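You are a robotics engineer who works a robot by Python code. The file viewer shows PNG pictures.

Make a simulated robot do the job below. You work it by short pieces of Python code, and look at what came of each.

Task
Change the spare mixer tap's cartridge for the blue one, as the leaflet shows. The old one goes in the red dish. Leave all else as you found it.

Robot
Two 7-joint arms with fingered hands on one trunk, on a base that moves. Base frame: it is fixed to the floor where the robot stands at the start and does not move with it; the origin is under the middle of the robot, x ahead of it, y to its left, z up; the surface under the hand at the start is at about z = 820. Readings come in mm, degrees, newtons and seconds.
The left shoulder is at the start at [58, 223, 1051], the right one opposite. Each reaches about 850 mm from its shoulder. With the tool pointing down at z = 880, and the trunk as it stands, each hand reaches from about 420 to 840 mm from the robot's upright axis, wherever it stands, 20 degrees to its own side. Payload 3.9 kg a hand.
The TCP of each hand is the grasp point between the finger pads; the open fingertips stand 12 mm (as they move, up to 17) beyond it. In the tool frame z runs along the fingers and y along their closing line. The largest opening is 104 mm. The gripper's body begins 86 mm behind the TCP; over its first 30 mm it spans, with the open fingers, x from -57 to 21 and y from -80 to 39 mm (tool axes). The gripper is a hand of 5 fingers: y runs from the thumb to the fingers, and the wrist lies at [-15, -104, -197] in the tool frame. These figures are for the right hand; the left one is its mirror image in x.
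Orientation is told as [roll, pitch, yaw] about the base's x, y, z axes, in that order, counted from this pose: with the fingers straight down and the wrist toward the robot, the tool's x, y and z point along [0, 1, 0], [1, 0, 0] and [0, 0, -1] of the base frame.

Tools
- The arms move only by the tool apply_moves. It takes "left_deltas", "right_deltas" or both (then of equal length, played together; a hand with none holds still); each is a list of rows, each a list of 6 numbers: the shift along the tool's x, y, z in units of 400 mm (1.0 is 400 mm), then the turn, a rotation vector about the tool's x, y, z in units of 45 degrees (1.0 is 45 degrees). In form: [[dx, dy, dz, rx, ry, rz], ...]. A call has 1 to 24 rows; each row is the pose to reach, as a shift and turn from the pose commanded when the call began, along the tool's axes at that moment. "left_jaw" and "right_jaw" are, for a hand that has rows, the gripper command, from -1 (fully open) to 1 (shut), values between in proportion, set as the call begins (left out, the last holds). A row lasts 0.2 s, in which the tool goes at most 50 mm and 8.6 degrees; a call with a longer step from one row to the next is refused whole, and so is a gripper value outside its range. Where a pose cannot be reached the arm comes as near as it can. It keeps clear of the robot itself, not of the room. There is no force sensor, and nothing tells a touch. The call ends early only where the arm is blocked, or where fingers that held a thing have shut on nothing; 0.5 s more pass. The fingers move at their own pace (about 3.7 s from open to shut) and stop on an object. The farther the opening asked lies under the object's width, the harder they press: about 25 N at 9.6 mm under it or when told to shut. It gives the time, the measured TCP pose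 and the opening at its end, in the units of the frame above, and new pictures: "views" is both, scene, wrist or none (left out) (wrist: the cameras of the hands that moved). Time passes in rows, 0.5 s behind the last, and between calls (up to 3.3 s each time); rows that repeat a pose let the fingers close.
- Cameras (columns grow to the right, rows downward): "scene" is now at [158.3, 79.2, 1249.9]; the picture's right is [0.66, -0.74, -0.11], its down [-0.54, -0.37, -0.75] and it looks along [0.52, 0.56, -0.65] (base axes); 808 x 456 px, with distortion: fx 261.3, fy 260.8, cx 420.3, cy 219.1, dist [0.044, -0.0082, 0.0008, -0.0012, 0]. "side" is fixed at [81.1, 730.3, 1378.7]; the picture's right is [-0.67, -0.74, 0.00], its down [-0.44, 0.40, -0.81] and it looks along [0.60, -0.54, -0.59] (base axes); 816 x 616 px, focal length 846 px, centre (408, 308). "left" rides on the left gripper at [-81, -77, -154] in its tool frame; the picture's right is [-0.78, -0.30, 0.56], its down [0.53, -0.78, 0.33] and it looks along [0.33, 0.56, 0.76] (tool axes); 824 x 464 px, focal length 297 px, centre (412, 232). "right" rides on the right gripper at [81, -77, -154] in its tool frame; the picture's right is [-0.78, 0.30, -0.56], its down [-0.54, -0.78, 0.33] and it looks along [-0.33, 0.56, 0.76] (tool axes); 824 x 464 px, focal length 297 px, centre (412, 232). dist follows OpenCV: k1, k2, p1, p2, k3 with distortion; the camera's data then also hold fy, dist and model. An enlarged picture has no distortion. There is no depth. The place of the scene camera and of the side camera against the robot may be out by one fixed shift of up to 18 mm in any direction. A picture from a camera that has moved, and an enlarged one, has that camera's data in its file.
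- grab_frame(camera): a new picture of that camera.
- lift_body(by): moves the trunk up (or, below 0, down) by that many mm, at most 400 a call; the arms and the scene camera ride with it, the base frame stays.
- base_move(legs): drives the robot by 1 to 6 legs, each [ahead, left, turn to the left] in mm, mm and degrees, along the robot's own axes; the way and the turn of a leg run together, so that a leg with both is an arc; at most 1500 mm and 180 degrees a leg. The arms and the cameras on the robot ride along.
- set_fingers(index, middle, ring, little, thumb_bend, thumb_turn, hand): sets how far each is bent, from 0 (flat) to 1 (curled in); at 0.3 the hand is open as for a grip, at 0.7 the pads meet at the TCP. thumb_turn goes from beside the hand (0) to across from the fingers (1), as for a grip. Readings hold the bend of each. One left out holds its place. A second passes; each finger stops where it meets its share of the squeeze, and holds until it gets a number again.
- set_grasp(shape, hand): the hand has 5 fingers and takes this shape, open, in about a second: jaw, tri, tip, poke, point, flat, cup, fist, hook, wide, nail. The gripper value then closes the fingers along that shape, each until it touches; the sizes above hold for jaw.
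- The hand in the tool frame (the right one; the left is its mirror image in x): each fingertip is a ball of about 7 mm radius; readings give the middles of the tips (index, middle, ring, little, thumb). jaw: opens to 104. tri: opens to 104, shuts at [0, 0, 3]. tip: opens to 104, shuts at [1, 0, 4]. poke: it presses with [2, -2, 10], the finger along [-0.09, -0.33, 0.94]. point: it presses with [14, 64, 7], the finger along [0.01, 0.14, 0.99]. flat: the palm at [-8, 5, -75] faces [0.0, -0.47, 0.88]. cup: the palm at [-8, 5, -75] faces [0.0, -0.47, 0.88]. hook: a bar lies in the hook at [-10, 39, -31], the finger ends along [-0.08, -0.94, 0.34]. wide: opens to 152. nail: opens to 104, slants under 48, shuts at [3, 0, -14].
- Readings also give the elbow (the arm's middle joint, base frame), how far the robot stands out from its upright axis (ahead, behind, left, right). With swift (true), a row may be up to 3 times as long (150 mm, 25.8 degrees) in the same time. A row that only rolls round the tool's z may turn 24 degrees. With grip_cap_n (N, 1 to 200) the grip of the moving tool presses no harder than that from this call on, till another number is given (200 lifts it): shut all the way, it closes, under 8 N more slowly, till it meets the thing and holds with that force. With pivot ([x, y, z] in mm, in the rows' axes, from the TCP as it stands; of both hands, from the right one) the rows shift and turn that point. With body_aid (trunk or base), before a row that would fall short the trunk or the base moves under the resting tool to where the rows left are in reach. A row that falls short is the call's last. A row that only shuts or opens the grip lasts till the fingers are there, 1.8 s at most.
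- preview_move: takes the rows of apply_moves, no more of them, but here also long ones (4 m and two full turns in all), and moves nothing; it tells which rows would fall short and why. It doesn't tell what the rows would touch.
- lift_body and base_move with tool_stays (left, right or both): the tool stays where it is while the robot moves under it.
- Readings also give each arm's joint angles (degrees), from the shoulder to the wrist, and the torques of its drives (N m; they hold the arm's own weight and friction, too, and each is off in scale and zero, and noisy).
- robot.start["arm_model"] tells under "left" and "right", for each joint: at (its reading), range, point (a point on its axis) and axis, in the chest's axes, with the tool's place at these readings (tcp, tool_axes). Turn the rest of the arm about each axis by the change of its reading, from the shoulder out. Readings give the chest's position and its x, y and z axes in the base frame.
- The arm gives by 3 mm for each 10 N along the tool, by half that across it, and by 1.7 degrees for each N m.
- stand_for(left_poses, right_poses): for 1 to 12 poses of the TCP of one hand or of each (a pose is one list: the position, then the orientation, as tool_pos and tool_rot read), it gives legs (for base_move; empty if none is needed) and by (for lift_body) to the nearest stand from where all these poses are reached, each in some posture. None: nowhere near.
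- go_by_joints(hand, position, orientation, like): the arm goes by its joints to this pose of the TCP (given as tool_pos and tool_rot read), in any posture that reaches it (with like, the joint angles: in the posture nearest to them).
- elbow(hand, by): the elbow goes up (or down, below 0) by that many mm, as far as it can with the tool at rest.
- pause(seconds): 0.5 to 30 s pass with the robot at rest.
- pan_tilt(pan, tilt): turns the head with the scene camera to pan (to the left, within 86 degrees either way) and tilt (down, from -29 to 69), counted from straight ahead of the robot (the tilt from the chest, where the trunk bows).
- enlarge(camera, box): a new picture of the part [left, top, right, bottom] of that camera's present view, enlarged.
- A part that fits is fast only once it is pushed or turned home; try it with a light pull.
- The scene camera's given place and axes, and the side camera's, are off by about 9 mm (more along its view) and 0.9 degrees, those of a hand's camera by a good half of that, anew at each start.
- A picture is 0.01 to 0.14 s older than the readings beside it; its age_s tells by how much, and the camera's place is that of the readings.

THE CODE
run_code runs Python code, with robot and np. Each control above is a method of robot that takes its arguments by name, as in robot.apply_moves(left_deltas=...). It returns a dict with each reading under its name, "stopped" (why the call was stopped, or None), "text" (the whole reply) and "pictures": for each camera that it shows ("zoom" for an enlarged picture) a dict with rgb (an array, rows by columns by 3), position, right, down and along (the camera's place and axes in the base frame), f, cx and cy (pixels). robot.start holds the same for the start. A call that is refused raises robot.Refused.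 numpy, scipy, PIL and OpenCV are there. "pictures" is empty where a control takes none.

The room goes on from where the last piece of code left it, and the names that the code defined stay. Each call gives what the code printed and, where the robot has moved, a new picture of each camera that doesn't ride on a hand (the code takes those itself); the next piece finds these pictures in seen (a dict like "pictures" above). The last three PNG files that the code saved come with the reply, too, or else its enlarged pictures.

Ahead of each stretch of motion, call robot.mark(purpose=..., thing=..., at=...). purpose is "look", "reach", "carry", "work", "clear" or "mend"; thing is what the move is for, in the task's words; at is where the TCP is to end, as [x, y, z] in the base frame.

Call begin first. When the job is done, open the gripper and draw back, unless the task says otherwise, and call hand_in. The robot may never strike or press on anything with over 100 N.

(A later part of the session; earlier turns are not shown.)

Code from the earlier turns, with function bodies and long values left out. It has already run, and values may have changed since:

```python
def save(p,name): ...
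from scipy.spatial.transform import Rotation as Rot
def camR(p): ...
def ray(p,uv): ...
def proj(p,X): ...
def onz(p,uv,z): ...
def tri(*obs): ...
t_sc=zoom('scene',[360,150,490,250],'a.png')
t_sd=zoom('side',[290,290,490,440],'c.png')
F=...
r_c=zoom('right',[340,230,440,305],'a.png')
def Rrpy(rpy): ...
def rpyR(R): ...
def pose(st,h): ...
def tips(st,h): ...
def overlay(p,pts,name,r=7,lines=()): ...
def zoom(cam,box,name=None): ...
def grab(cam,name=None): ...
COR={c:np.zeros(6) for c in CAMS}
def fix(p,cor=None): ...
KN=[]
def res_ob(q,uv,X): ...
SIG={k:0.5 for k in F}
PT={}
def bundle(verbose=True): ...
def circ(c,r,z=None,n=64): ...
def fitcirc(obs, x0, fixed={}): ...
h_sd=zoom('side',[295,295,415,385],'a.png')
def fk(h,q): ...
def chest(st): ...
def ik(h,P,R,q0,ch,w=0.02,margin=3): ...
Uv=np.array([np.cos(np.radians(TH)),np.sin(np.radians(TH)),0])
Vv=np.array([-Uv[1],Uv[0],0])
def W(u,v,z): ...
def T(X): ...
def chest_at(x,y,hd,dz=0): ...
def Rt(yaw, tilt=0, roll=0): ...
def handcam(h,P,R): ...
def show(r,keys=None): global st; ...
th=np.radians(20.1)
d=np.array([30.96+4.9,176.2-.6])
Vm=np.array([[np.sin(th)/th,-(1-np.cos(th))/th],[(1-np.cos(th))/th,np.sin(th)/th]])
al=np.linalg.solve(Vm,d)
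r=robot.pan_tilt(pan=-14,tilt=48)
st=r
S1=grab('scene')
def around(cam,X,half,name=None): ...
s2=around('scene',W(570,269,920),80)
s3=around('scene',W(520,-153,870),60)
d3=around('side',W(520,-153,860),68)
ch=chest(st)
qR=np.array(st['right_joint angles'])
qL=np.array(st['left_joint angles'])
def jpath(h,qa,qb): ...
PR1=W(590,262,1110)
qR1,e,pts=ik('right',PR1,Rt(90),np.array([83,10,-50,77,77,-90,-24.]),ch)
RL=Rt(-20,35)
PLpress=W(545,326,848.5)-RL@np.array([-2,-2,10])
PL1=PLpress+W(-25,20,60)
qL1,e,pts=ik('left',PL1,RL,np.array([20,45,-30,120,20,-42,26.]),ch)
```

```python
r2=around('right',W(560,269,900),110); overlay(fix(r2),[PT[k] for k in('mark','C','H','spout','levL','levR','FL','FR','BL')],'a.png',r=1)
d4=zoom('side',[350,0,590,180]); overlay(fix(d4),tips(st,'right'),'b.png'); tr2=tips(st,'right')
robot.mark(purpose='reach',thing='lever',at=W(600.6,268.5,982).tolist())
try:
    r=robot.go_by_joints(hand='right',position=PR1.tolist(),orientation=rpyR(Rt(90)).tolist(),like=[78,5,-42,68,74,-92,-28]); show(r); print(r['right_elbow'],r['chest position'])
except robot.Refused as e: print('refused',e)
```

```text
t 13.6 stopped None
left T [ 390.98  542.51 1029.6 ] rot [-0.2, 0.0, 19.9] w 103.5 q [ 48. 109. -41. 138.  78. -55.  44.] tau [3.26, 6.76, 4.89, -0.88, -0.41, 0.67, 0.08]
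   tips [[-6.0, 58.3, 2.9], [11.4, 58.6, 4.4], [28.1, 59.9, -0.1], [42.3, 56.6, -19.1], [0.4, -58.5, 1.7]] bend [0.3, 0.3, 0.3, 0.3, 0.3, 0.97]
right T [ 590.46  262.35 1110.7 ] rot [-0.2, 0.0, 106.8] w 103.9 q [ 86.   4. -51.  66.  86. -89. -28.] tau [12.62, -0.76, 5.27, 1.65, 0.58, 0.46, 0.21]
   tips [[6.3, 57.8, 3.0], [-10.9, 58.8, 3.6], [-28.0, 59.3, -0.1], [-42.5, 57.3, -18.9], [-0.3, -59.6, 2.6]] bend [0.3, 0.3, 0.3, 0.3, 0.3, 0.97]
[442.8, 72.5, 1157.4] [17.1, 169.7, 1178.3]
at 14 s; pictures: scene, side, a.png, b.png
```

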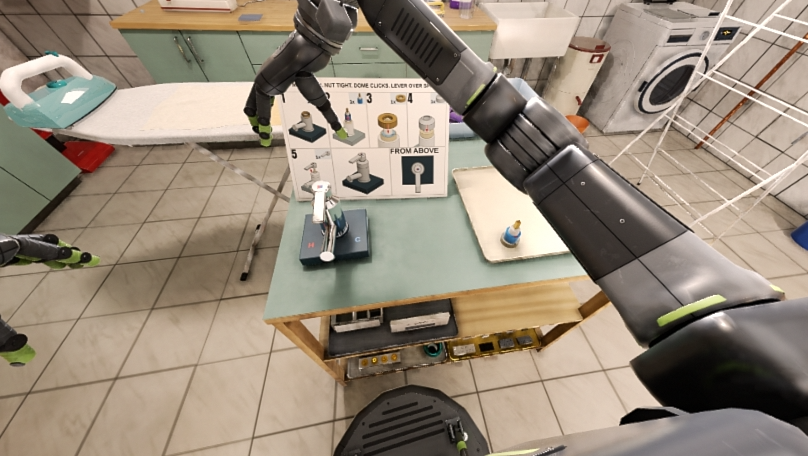

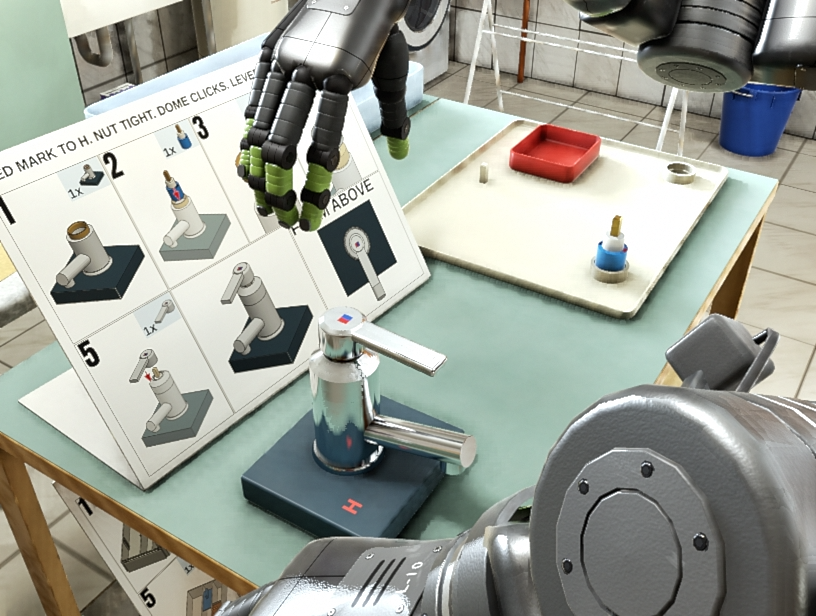

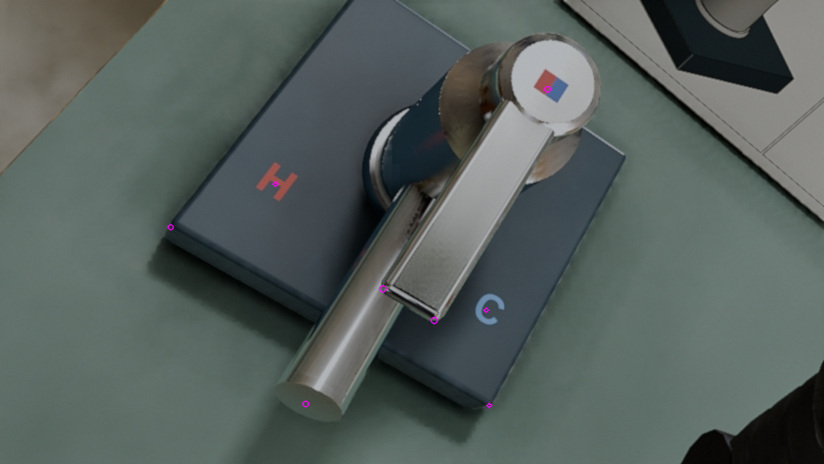

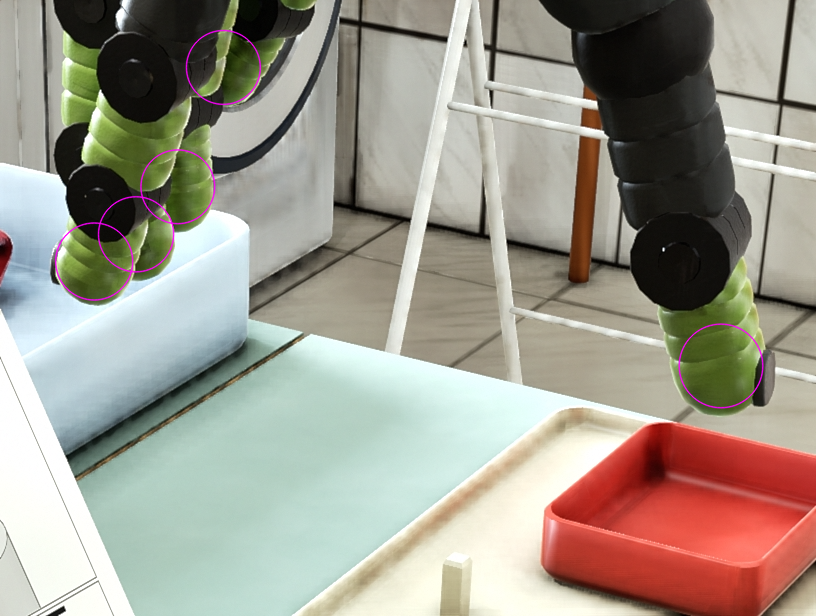

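```python
F['C'].append((r2,(490,309)));F['H'].append((r2,(277,182)));F['mark'].append((r2,(551,86)));F['spout'].append((r2,(309,402)))
for X,uv in zip(tr2,[(96,266),(137,244),(178,195),None,(718,370)]):
    if uv: KN.append((d4,uv,X,1.0))
from scipy.interpolate import CubicSpline
from scipy.spatial.transform import Slerp
CMD={'right':(PR1.copy(),Rt(90))}
def path(h,wps,step=35,rstep=7.0,blend=25,n=None,start=None):
    P0,R0_=start or CMD[h]; Ps=[np.array(P0,float)]+[np.array(w[0],float) for w in wps]; Rs=[R0_]
    for w in wps: Rs.append(Rs[-1] if w[1] is None else w[1])
    seg=[max(np.linalg.norm(Ps[i+1]-Ps[i])/step,np.degrees(Rot.from_matrix(Rs[i+1]@Rs[i].T).magnitude())/rstep,1e-3) for i in range(len(wps))]
    s=np.concatenate([[0],np.cumsum(seg)]); sl=Slerp(s,Rot.from_matrix(Rs)); Ps=np.array(Ps)
    lin=lambda t: np.array([np.interp(t,s,Ps[:,k]) for k in range(3)])
    def pos(t):
        for i in range(1,len(s)-1):
            b=min(blend/step,seg[i-1]*.5,seg[i]*.5)
            if abs(t-s[i])<b:
                a=(t-s[i]+b)/(2*b); return (1-a)**2*lin(s[i]-b)+2*a*(1-a)*Ps[i]+a*a*lin(s[i]+b)
        return lin(t)
    n=n or int(np.ceil(s[-1]+1.0)); w=np.ones(n)
    if n>2: w[0]=w[-1]=.5
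    ts=np.minimum(np.cumsum(w)/w.sum()*s[-1],s[-1])
    return [(pos(t),sl(t).as_matrix()) for t in ts]
def rows(h,poses):
    P0,R0_=CMD[h]
    return [[*map(float,R0_.T@(P-P0)/400),*map(float,np.degrees(Rot.from_matrix(R0_.T@R).as_rotvec())/45)] for P,R in poses]
def jawv(w): return float(np.clip(1-2*w/104,-1,1))
def run(h,poses,w=None,cap=None,quiet=False,**kw):
    global st
    for i in range(0,len(poses),24):
        ps=poses[i:i+24]; a={h+'_deltas':rows(h,ps)}
        if w is not None and i==0: a[h+'_jaw']=jawv(w)
        if cap is not None and i==0: a['grip_cap_n']=cap
        r=robot.apply_moves(**a,**kw); st=r; CMD[h]=ps[-1]
        if r['stopped']:
            print('STOPPED',r['text']); CMD[h]=pose(r,h); raise RuntimeError('stopped')
    P,R=pose(r,h)
    print(h,'t',r['time'],'cmd',T(CMD[h][0]),'err',T(P-CMD[h][0]),'rerr',T(np.degrees(Rot.from_matrix(R@CMD[h][1].T).as_rotvec())),'w',r[h+'_gripper_width'])
    if not quiet: print('   q',np.round(r[h+'_joint angles']),'tau',r[h+'_joint torques'],'\n   tips',np.array(r[h+'_fingertips']).tolist(),r[h+'_bend'])
    return r
def move(h,wps,w=None,cap=None,hold=0,quiet=False,**kw):
    ps=path(h,wps,**kw); return run(h,ps+[ps[-1]]*hold,w,cap,quiet)
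def grip(h,w,cap=None,n=1,quiet=False): return run(h,[CMD[h]]*n,w,cap,quiet)
robot.mark(purpose='reach',thing='mixer tap base (steady it)',at=PLpress.tolist())
r=robot.set_grasp(shape='poke',hand='left'); show(r,['left'])
r=robot.go_by_joints(hand='left',position=PL1.tolist(),orientation=rpyR(RL).tolist(),like=qL1.tolist()); show(r,['left']); CMD['left']=(PL1.copy(),RL)
robot.mark(purpose='reach',thing='lever',at=W(600.6,268.5,982).tolist())
r=robot.set_grasp(shape='tri',hand='right'); show(r,['right'])
L1=grab('left','a.png'); R1=grab('right','b.png')
l2=around('left',W(570,280,910),170); overlay(fix(l2),[PT[k] for k in('mark','C','H','spout','levL','levR','FL','FR','BR')],'c.png',r=1)
```

```text
t 15.2 stopped None
left T [ 390.86  542.44 1029.7 ] rot [-0.2, 0.0, 19.9] w 0.0 q [ 48. 109. -41. 139.  78. -55.  44.] tau [3.6, 7.04, 5.01, -0.85, -0.4, 0.54, 0.04]
   tips [[-1.6, 3.0, 3.7], [9.7, -3.3, -41.8], [25.4, -6.7, -52.2], [37.5, -9.3, -56.0], [-10.5, 0.4, -37.5]] bend [0.7, 0.9, 0.93, 0.92, 1.0, 0.94]
t 18.5 stopped None
left T [516.45 348.38 918.4 ] rot [-0.1, -34.7, -3.5] w 0.0 q [  4.  46. -21. 132.  14. -41.  31.] tau [6.79, 5.14, 3.52, 5.51, -0.39, 0.98, 0.09]
   tips [[-2.7, -0.3, 3.3], [9.0, -4.3, -47.3], [25.2, -6.5, -55.6], [36.9, -8.7, -61.6], [-5.9, -2.9, -40.4]] bend [0.71, 0.93, 0.95, 0.96, 1.0, 1.0]
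t 19.4 stopped None
right T [ 590.69  262.07 1110.3 ] rot [-0.2, 0.0, 106.8] w 102.0 q [ 86.   4. -51.  66.  86. -89. -28.] tau [13.01, -1.01, 4.97, 1.65, 0.52, 0.5, 0.18]
   tips [[8.4, 58.2, 3.0], [-9.3, 58.4, 4.1], [-24.2, -7.6, -50.6], [-35.7, -10.0, -55.2], [-0.3, -59.6, 2.6]] bend [0.31, 0.3, 0.92, 0.92, 0.3, 0.97]
at 19 s; pictures: scene, side, a.png, b.png, c.png
```

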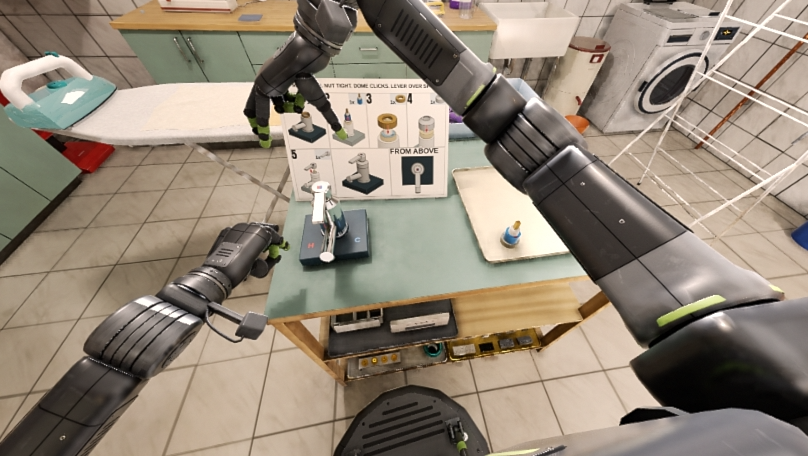

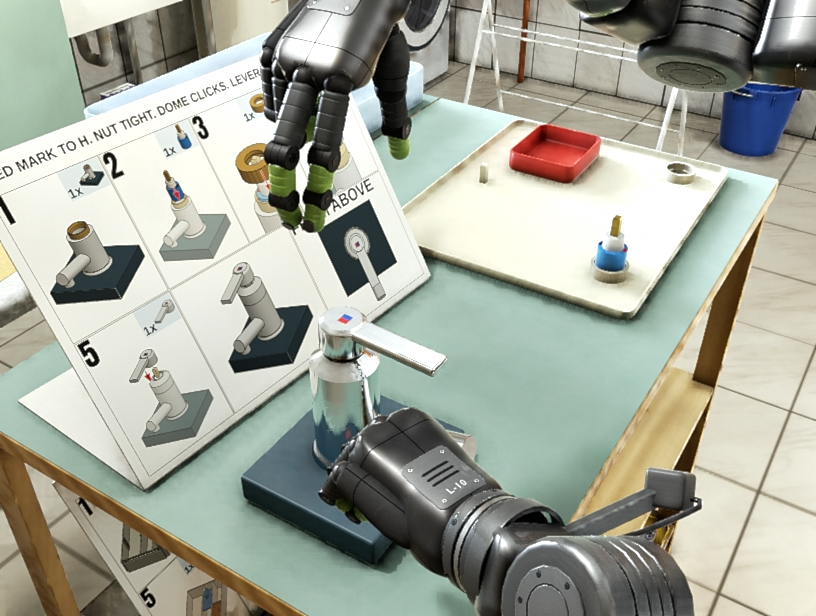

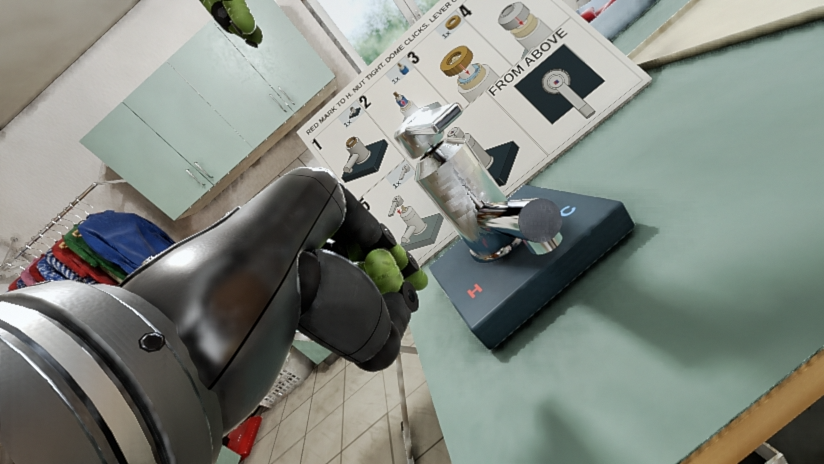

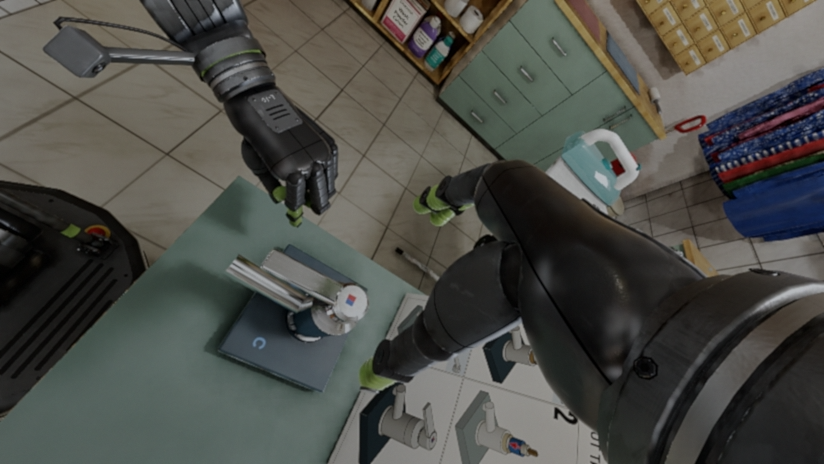

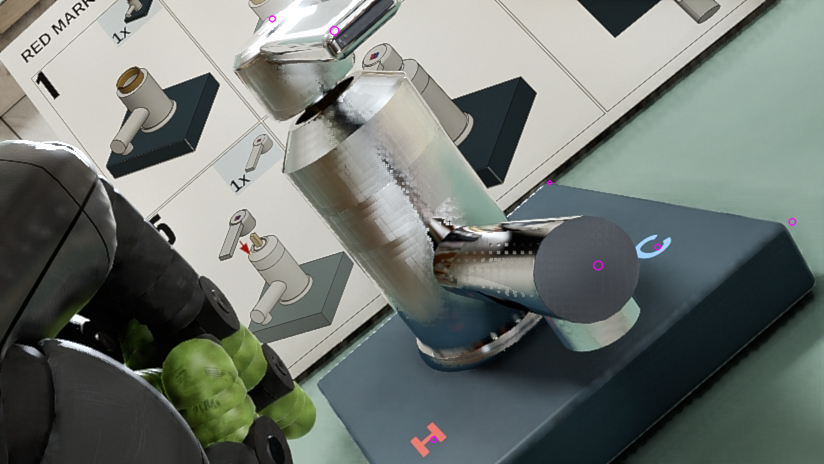

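```python
F['C'].append((l2,(653,246)));F['H'].append((l2,(428,440)));F['spout'].append((l2,(586,269)))
bundle(False); print(COR)
for k in ['mark','C','H','spout']: print(k,T(PT[k]),tri(*[(fix(p),uv) for p,uv in F[k]])[1])
def run2(pl,pr,w=None,**kw):
    global st
    a=dict(left_deltas=rows('left',pl),right_deltas=rows('right',pr))
    if w is not None: a['right_jaw']=jawv(w)
    r=robot.apply_moves(**a,**kw); CMD['left']=pl[-1]; CMD['right']=pr[-1]; show(r)
    if r['stopped']:
        for h in CMD: CMD[h]=pose(r,h)
    return r
def tiltR(R,axis,deg): return Rot.from_rotvec(np.array(axis)*np.radians(deg)).as_matrix()@R
Rlev=tiltR(Rt(90),Vv,-3.5)   # top leans toward the robot like the hub
print(T(Rlev[:,2]))
pl=path('left',[(PLpress+W(0,0,20),None),(PLpress+W(0,0,-3),None)],step=18,n=7)
pr=path('right',[(W(598,268.5,1022),Rlev)],n=7)
r=run2(pl,pr,w=62); print(T(PLpress))
r3=around('right',W(590,269,990),130); overlay(fix(r3),list(tips(st,'right')),'a.png',lines=[circ(PT['mark'],1)])
l3=around('left',W(590,269,975),170); overlay(fix(l3),list(tips(st,'right')),'b.png',lines=[circ(PT['spout'],.5)])
d5=around('side',W(600,269,1000),100); overlay(fix(d5),list(tips(st,'right')),'c.png'); tr3=tips(st,'right')
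```

```text
{'scene': array([-8.19,  8.48,  0.78, -0.03, -0.5 ,  1.35]), 'side': array([ -4.25,   9.22, -10.09,  -0.44,   0.27,   0.18]), 'left': array([ 2.21,  0.69, -1.19,  0.48,  0.23, -0.02]), 'right': array([ 3.11,  5.53, -0.03,  0.32,  0.1 ,  0.02])}
mark [599.21 268.7  990.36] [0.7, 0.1, 0.3, 0.4]
C [562.74 216.64 849.39] [0.5, 0.3, 0.2, 0.3, 0.4, 0.0]
H [563.51 320.73 848.86] [0.1, 0.1, 0.1, 0.1, 0.3]
spout [487.79 269.1  907.21] [0.2, 0.4, 0.5, 0.2, 0.2, 0.5]
[ 0.06  0.   -1.  ]
t 21.2 stopped None
left T [542.6 329.  857.9] rot [-0.1, -35.0, -3.7] w 0.0 q [  4.  38. -26. 121.   8. -33.  28.] tau [5.13, 4.67, 2.71, 4.86, -0.16, 0.57, 0.02]
   tips [[-3.2, 0.8, 2.0], [9.0, -4.3, -47.3], [25.2, -6.5, -55.6], [36.9, -8.7, -61.6], [-5.9, -2.9, -40.4]] bend [0.71, 0.93, 0.95, 0.96, 1.0, 1.0]
right T [ 598.38  267.92 1021.4 ] rot [-3.3, 0.0, 106.8] w 61.6 q [ 77.   6. -55.  71.  79. -81. -31.] tau [12.75, -1.45, 5.16, 2.36, 0.45, 0.57, 0.21]
   tips [[9.4, 38.2, 4.3], [-9.4, 38.0, 4.0], [-24.9, -7.5, -56.4], [-37.0, -8.3, -61.4], [0.5, -39.1, 3.3]] bend [0.46, 0.46, 0.95, 0.96, 0.46, 0.99]
[541.83 329.28 857.84]
at 21 s; pictures: scene, side, a.png, b.png, c.png
```

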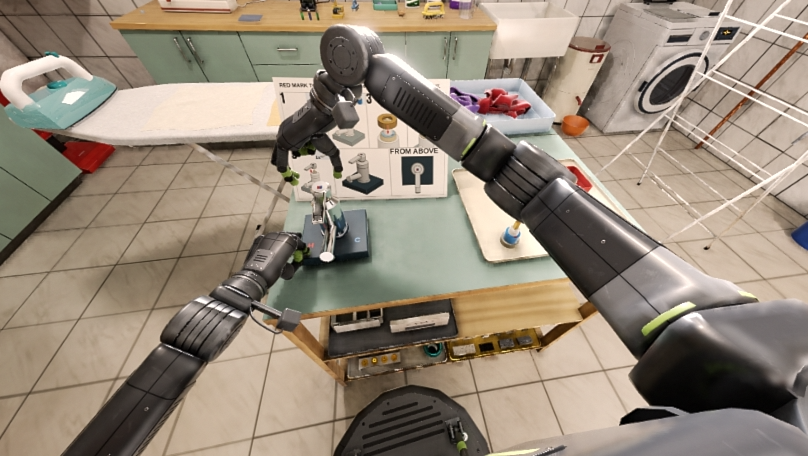

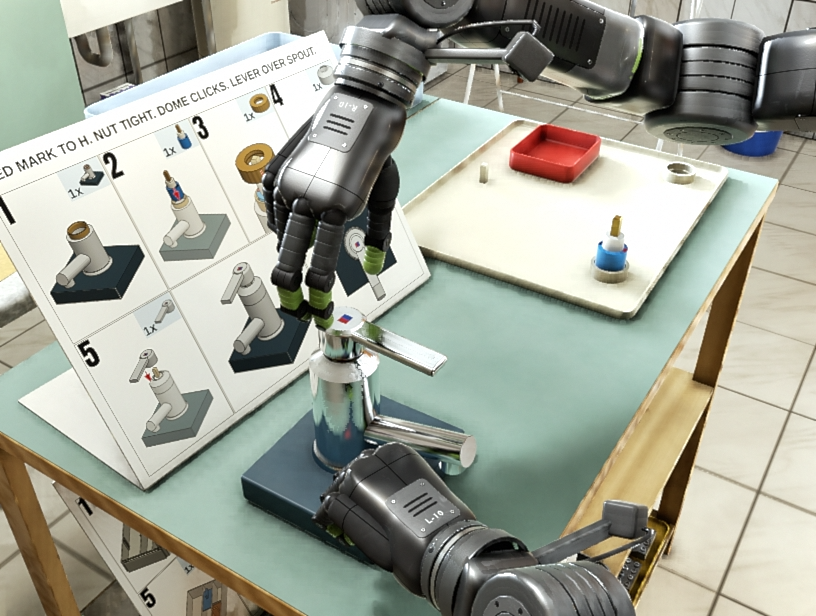

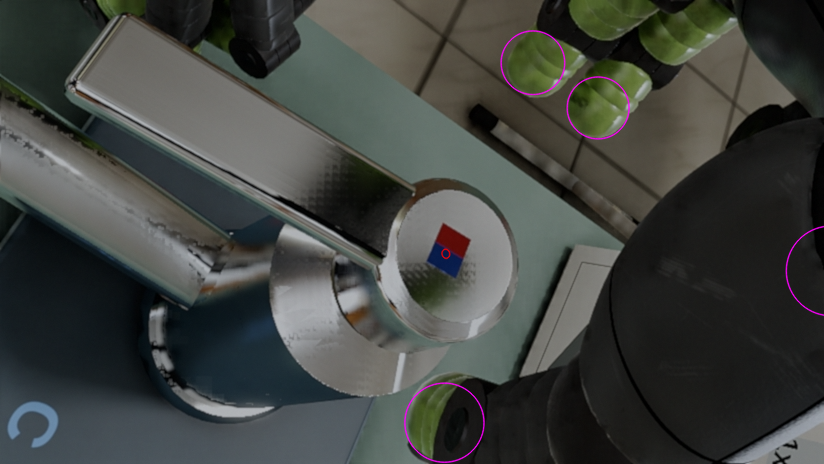

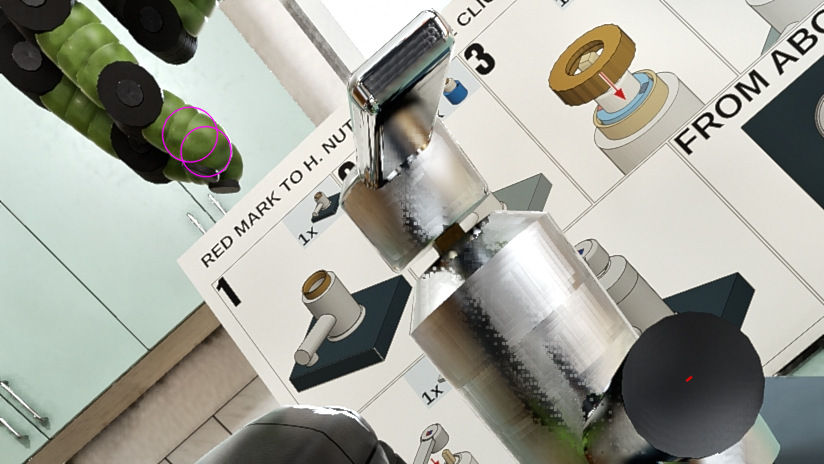

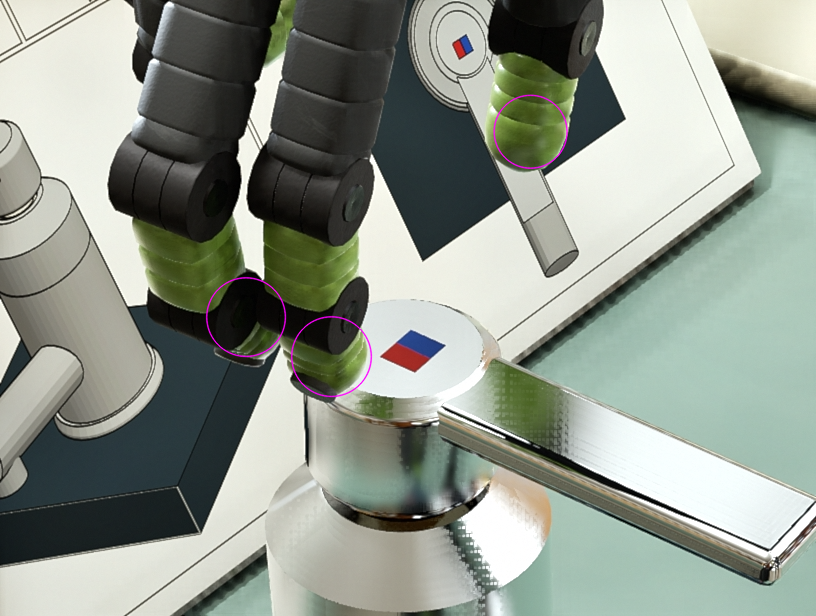

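```python
F['C'].append((r3,(33,425)));F['mark'].append((r3,(449,251)));F['spout'].append((l3,(693,385)))
KN+= [(l3,(216,157),tr3[0],1.0),(r3,(536,65),tr3[0],.8),(r3,(598,107),tr3[1],.8),(r3,(446,418),tr3[4],1.0),(d5,(528,132),tr3[4],.8),(d5,(328,358),tr3[0],.8)]
bundle(False); print(COR)
for k in ['mark','C','H','spout']: print(k,T(PT[k]),tri(*[(fix(p),uv) for p,uv in F[k]])[1])
c,e=fitcirc([(t_sd,[(79,295),(110,348),(170,375),(225,381),(300,362),(350,325),(364,285)]),(t_sc,[(345,133),(385,142),(425,133),(449,108)]),(r3,[(283,228),(269,285),(284,340),(320,382),(360,396)])],[496,428,950,25]); print(T(c[:3]),c[3],e)
c2,e=fitcirc([(h_sd,[(196,160),(240,222),(330,243),(420,217),(459,160),(420,100),(325,79),(235,101)]),(r3,[(397,245),(420,200),(460,191),(503,225),(512,265),(465,322),(415,295)])],[496,428,990,15]); print(T(c2[:3]),c2[3],e)
hub=c2[:3]+Rlev[:,2]*14.5
Glev=hub-Rlev@np.array([0.2,0.4,3.8]); print(T(Glev))
robot.mark(purpose='reach',thing='lever',at=Glev.tolist())
move('right',[(Glev,Rlev)],step=16,w=54)
grip('right',0,cap=18)
st_lev=st
l4=around('left',W(590,269,975),170,'a.png'); r4=around('right',W(590,269,985),110,'b.png'); d6=around('side',W(590,269,980),100,'c.png')
```

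```text
{'scene': array([-7.81,  8.67,  0.53, -0.06, -0.43,  1.38]), 'side': array([ -4.13,   9.22, -10.03,  -0.44,   0.28,   0.19]), 'left': array([ 1.11, -0.12, -2.68,  0.62,  0.15, -0.  ]), 'right': array([ 2.23,  5.48, -1.5 ,  0.3 , -0.01,  0.03])}
mark [598.98 269.04 990.68] [0.7, 0.2, 0.3, 0.3, 0.2]
C [562.37 217.05 850.07] [0.5, 0.2, 0.3, 0.3, 0.5, 0.5, 0.9]
H [563.1  321.11 849.45] [0.0, 0.1, 0.2, 0.1, 0.3]
spout [487.54 269.33 907.51] [0.2, 0.2, 0.4, 0.2, 0.2, 0.6, 0.5]
[601.91 268.87 948.34] 27.489984580018177 [ 0.4 -0.4 -0.4  0.2 -0.1  0.3  0.4  0.3  0.4  0.   0.2 -0.2 -0.4 -0.7 -0.1  0.1]
[600.89 269.22 991.06] 15.1416382749653 [-0.6 -0.3  0.8  0.7  0.1  0.1  0.3  0.5 -0.1 -0.5 -0.5  0.   0.2 -0.1 -0.8]
[601.74 268.82 980.4 ]
right t 22.5 cmd [601.74 268.82 980.4 ] err [ 0.12 -0.06 -1.  ] rerr [-0.   0.2  0.2] w 54.2
   q [ 73.   6. -56.  70.  77. -78. -34.] tau [12.72, -2.39, 5.18, 2.41, 0.55, 0.53, 0.15] 
   tips [[9.6, 34.3, 4.3], [-9.1, 34.0, 3.5], [-24.9, -6.7, -55.3], [-35.2, -8.3, -62.0], [-0.1, -34.8, 2.4]] [0.49, 0.49, 0.95, 0.96, 0.49, 1.0]
right t 24.2 cmd [601.74 268.82 980.4 ] err [ 0.25  0.   -1.4 ] rerr [0.1 0.2 0.2] w 29.4
   q [ 73.   6. -56.  70.  77. -78. -34.] tau [12.9, -1.58, 5.28, 2.5, 0.53, 0.22, 0.22] 
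   tips [[9.1, 22.0, 4.8], [-8.6, 21.3, 4.3], [-24.5, -7.4, -59.6], [-36.0, -8.6, -66.0], [0.5, -23.3, 3.3]] [0.58, 0.59, 0.98, 0.99, 0.58, 1.0]
at 24 s; pictures: scene, side, a.png, b.png, c.png
```

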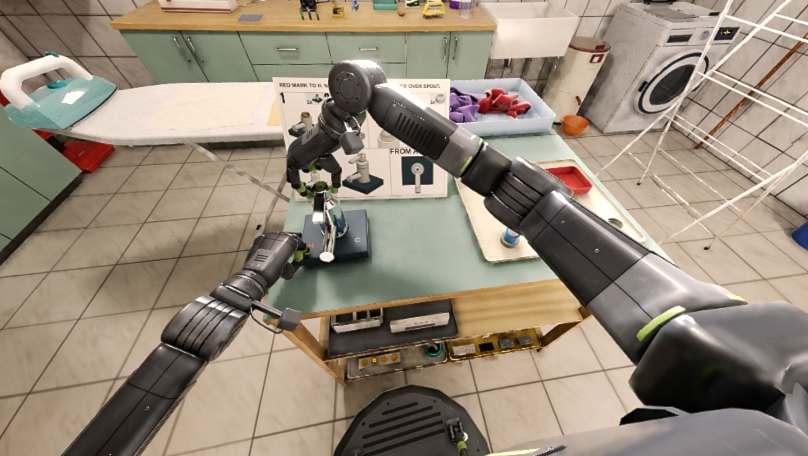

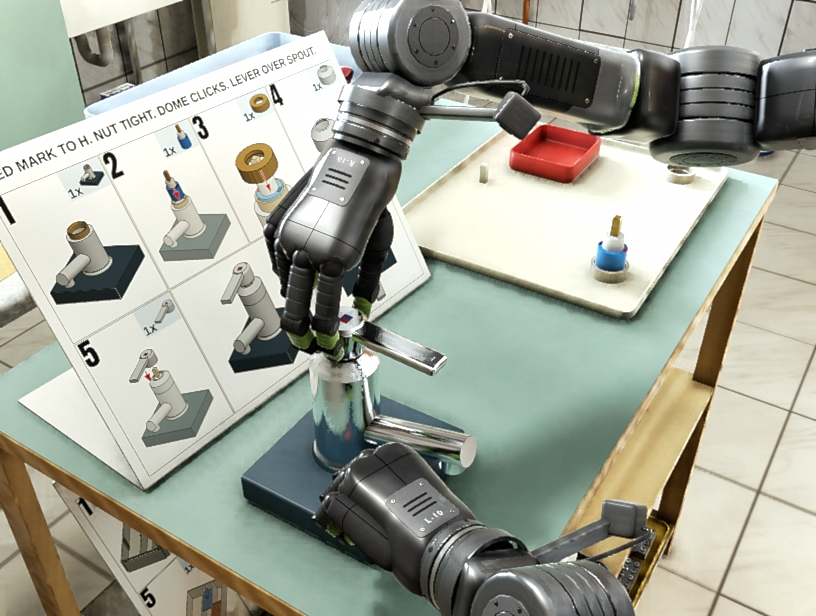

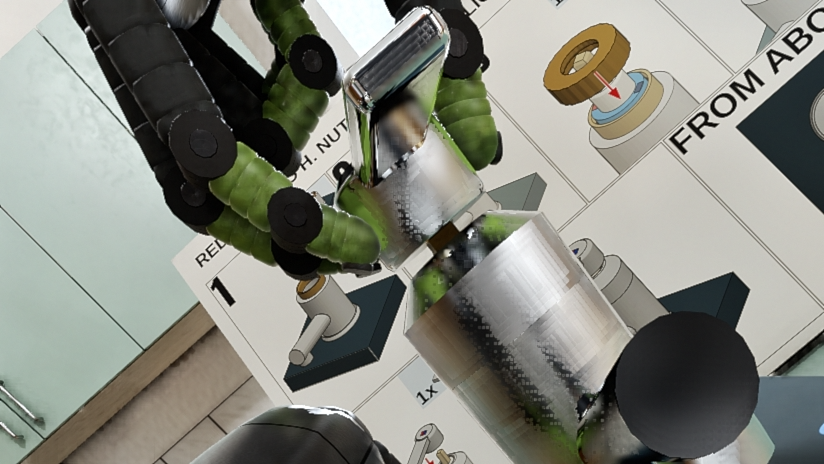

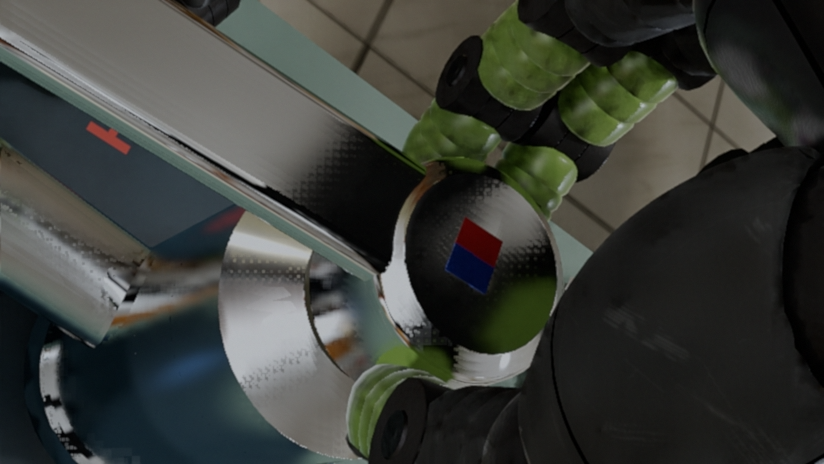

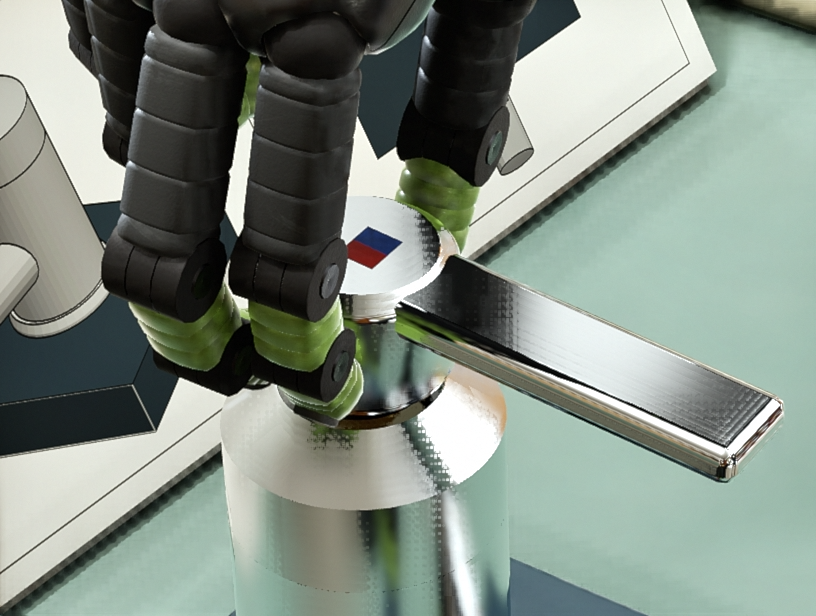

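```python
AX=W(601.8,269.0,0)
gl=np.array([0.2,0.4,3.8])
Gup=AX+W(0,0,976.6)-Rt(90)@gl
robot.mark(purpose='work',thing='lever',at=(Gup+W(0,0,34)).tolist())
run('right',[(Gup+W(0,0,2),tiltR(Rt(90),Vv,-1.5))]+[(Gup+W(0,0,d),Rt(90)) for d in (5,10,17,25,31,34)])
st_a=st
l5=around('left',W(590,269,985),170,'a.png'); r5=around('right',W(590,269,1015),130,'b.png'); d7=around('side',W(590,269,995),100,'c.png')
```

```text
right t 26.1 cmd [ 602.   268.6 1014.4] err [-0.45  0.15  0.3 ] rerr [-0.4 -0.   0.2] w 28.4
   q [ 76.   4. -54.  66.  80. -83. -33.] tau [13.5, -2.77, 5.28, 2.27, 0.74, 0.56, 0.19] 
   tips [[9.3, 22.7, 3.9], [-10.4, 21.5, 4.0], [-25.7, -4.8, -64.8], [-37.2, -4.8, -70.0], [0.5, -23.3, 3.3]] [0.58, 0.59, 1.0, 1.0, 0.58, 1.0]
at 26 s; pictures: scene, side, a.png, b.png, c.png
```

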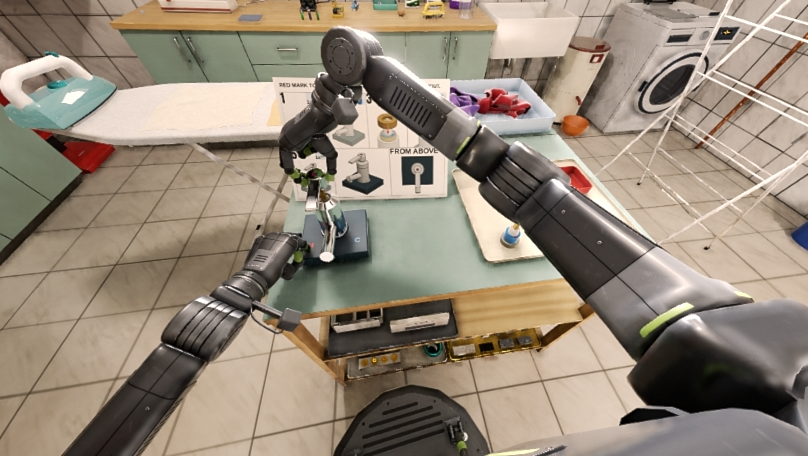

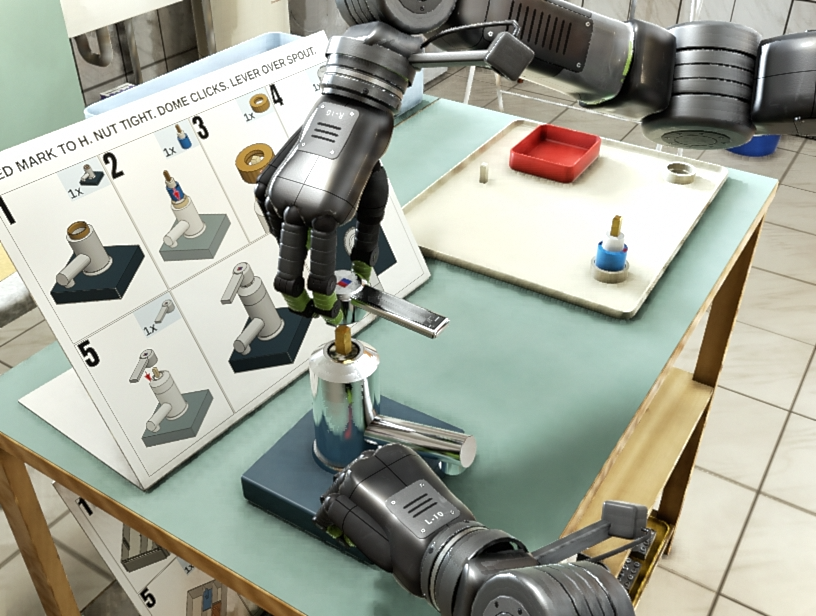

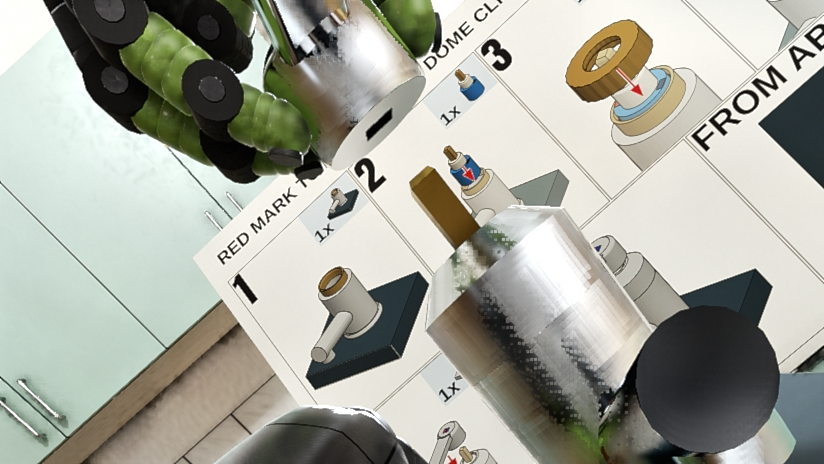

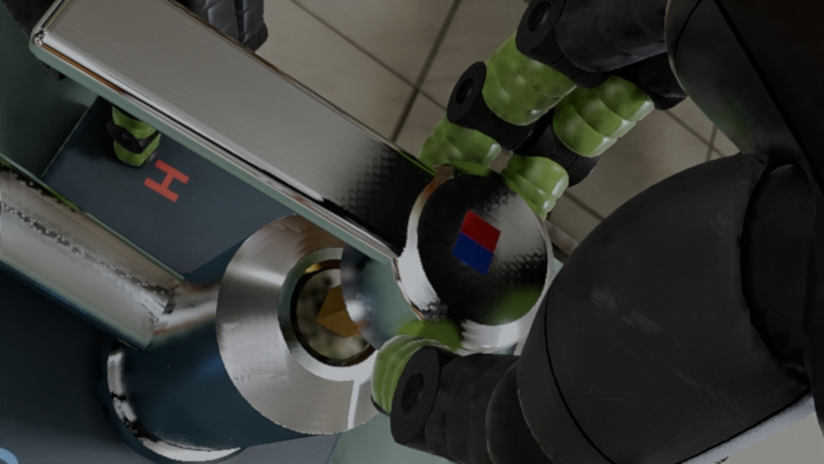

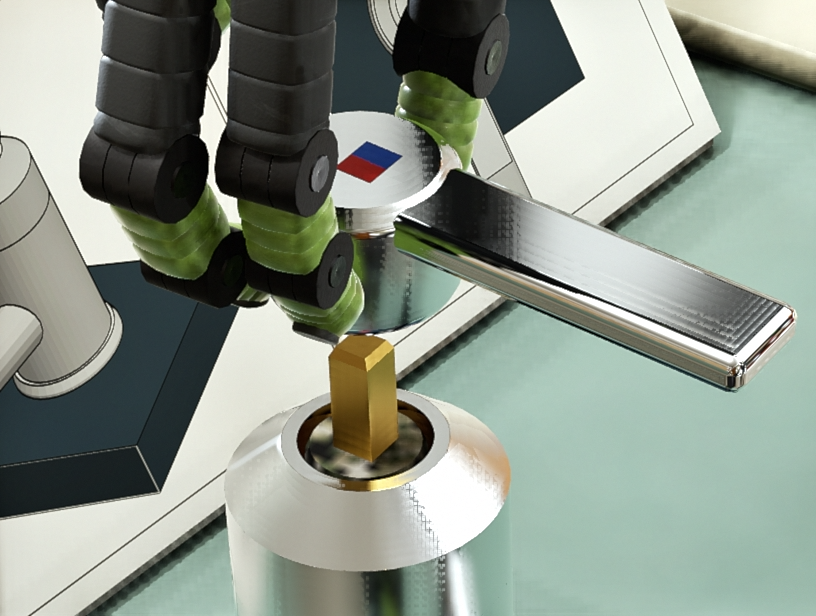

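```python
def tr(*obs): 
    X,e=tri(*[(fix(p),uv) for p,uv in obs]); print(T(X),e); return X
def intool(X,s=None):
    P,R=pose(s or st,'right'); return (np.array(X)-P)@R
def onplane(p,uv,n,X0):
    o,d=ray(fix(p),uv); return o+d*((X0-o)@n)/(d@n)
mk=tr((d7,(370,162)),(r5,(477,242)))
tl_=tr((d7,(735,365)),(r5,(80,-45)));
tR=tr((d7,(795,311)),(r5,(35,38)))
rR=tr((d7,(455,168)),(r5,(393,257)))
stt=tr((d7,(362,344)),(l5,(421,174)))
print('sock',[T(onz(fix(l5),uv,997.5)) for uv in [(365,131),(392,107),(392,121),(367,143)]], T(onplane(l5,(379,125.5),Uv,AX)))
print('before', end=' '); tr((d6,(781,402)),(r3,(68,87))); tr((d6,(451,255)),(r3,(380,264)))
print('stem corners',[T(onz(fix(d7),uv,stt[2])) for uv in [(335,346),(366,355),(387,340),(358,334)]])
print(intool(mk),intool(tR),intool(rR))
l6=around('left',W(600,269,990),70,'a.png'); d8=around('side',W(600,269,985),60,'b.png'); s4=around('scene',W(570,269,1000),60,'c.png')
```

```text
[ 598.15  268.88 1025.03] [0.6, 0.6]
[ 513.08  279.05 1018.14] [1.1, 1.1]
[ 513.76  260.45 1018.14] [0.7, 0.7]
[ 585.41  258.92 1021.89] [0.2, 0.2]
[601.71 268.75 981.52] [0.1, 0.1]
sock [array([596.38, 274.33, 997.5 ]), array([596.22, 264.49, 997.5 ]), array([606.27, 265.13, 997.5 ]), array([606.26, 274.66, 997.5 ])] [601.8  269.55 997.66]
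before [514.86 259.43 982.67] [0.3, 0.3]
[586.45 259.26 987.88] [0.1, 0.1]
stem corners [array([605.71, 272.09, 981.52]), array([599.04, 271.32, 981.52]), array([598.36, 265.33, 981.52]), array([604.18, 266.67, 981.52])]
[  3.4    0.08 -10.33] [87.81 -8.01 -3.38] [16.18 -9.82 -7.12]
at 26 s; pictures: a.png, b.png, c.png
```

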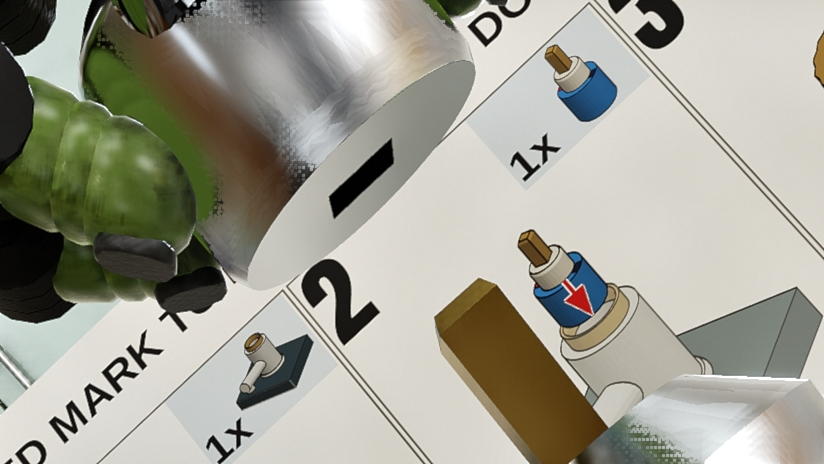

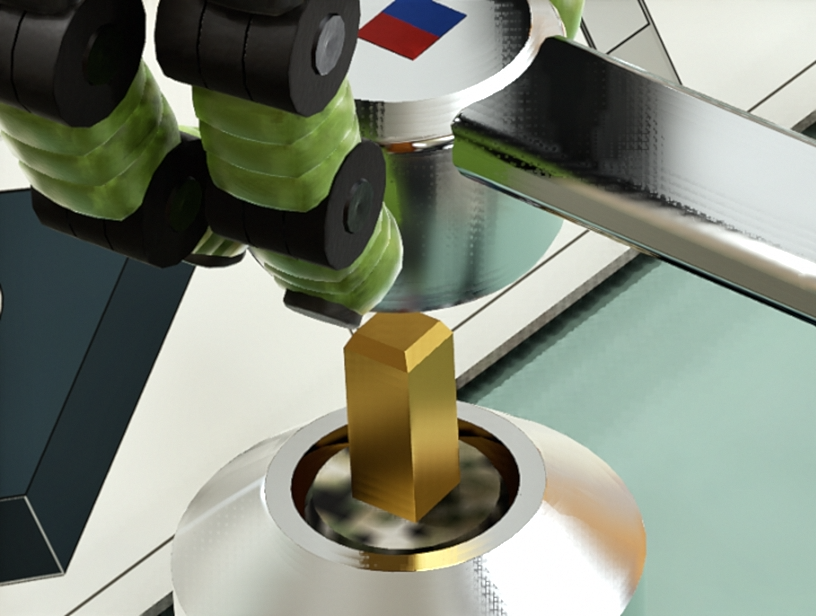

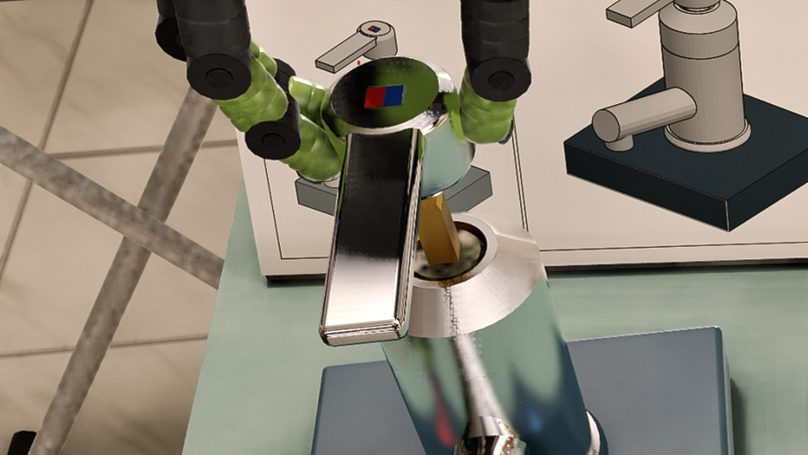

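```python
F['oldstem']=[(d8,(396,331)),(l5,(421,174))]
PEG=np.mean([PT[k] for k in('pt1','pt2','pt3','pt4')],0); print(T(PEG))
sock_t=intool(W(601.6,269.4,997.6)); print(sock_t)
Rpeg=tiltR(Rt(0),Uv,3.0)
Ppeg=PEG-Rpeg@sock_t
robot.mark(purpose='carry',thing='lever',at=(Ppeg-W(0,0,17)).tolist())
move('right',[(W(620,-40,1010),tiltR(Rt(40),Uv,2)),(Ppeg+W(-8,15,62),Rpeg),(Ppeg+W(0,0,34),Rpeg)],cap=24,step=40,blend=70)
st_b=st
r6=zoom('right',[200,140,480,330],'a.png'); d9=around('side',PEG+W(0,10,25),68,'b.png'); s5=around('scene',PEG+W(0,20,25),60,'c.png')
```

```text
[ 755.8  -283.42  852.16]
[-0.05  0.77 17.1 ]
right t 30.8 cmd [ 755.03 -284.26  903.23] err [ 0.42 -0.43  1.77] rerr [-0.2  0.  -0.3] w 27.1
   q [ 63.  44. -40.  49.  60. -60.  -4.] tau [11.91, 5.84, 4.22, 3.2, 0.18, 0.62, 0.22] 
   tips [[9.1, 22.1, 3.9], [-8.8, 20.7, 3.6], [-24.9, -3.9, -64.4], [-37.2, -4.8, -70.0], [0.8, -22.7, 2.7]] [0.58, 0.6, 1.0, 1.0, 0.57, 1.0]
at 31 s; pictures: scene, side, a.png, b.png, c.png
```

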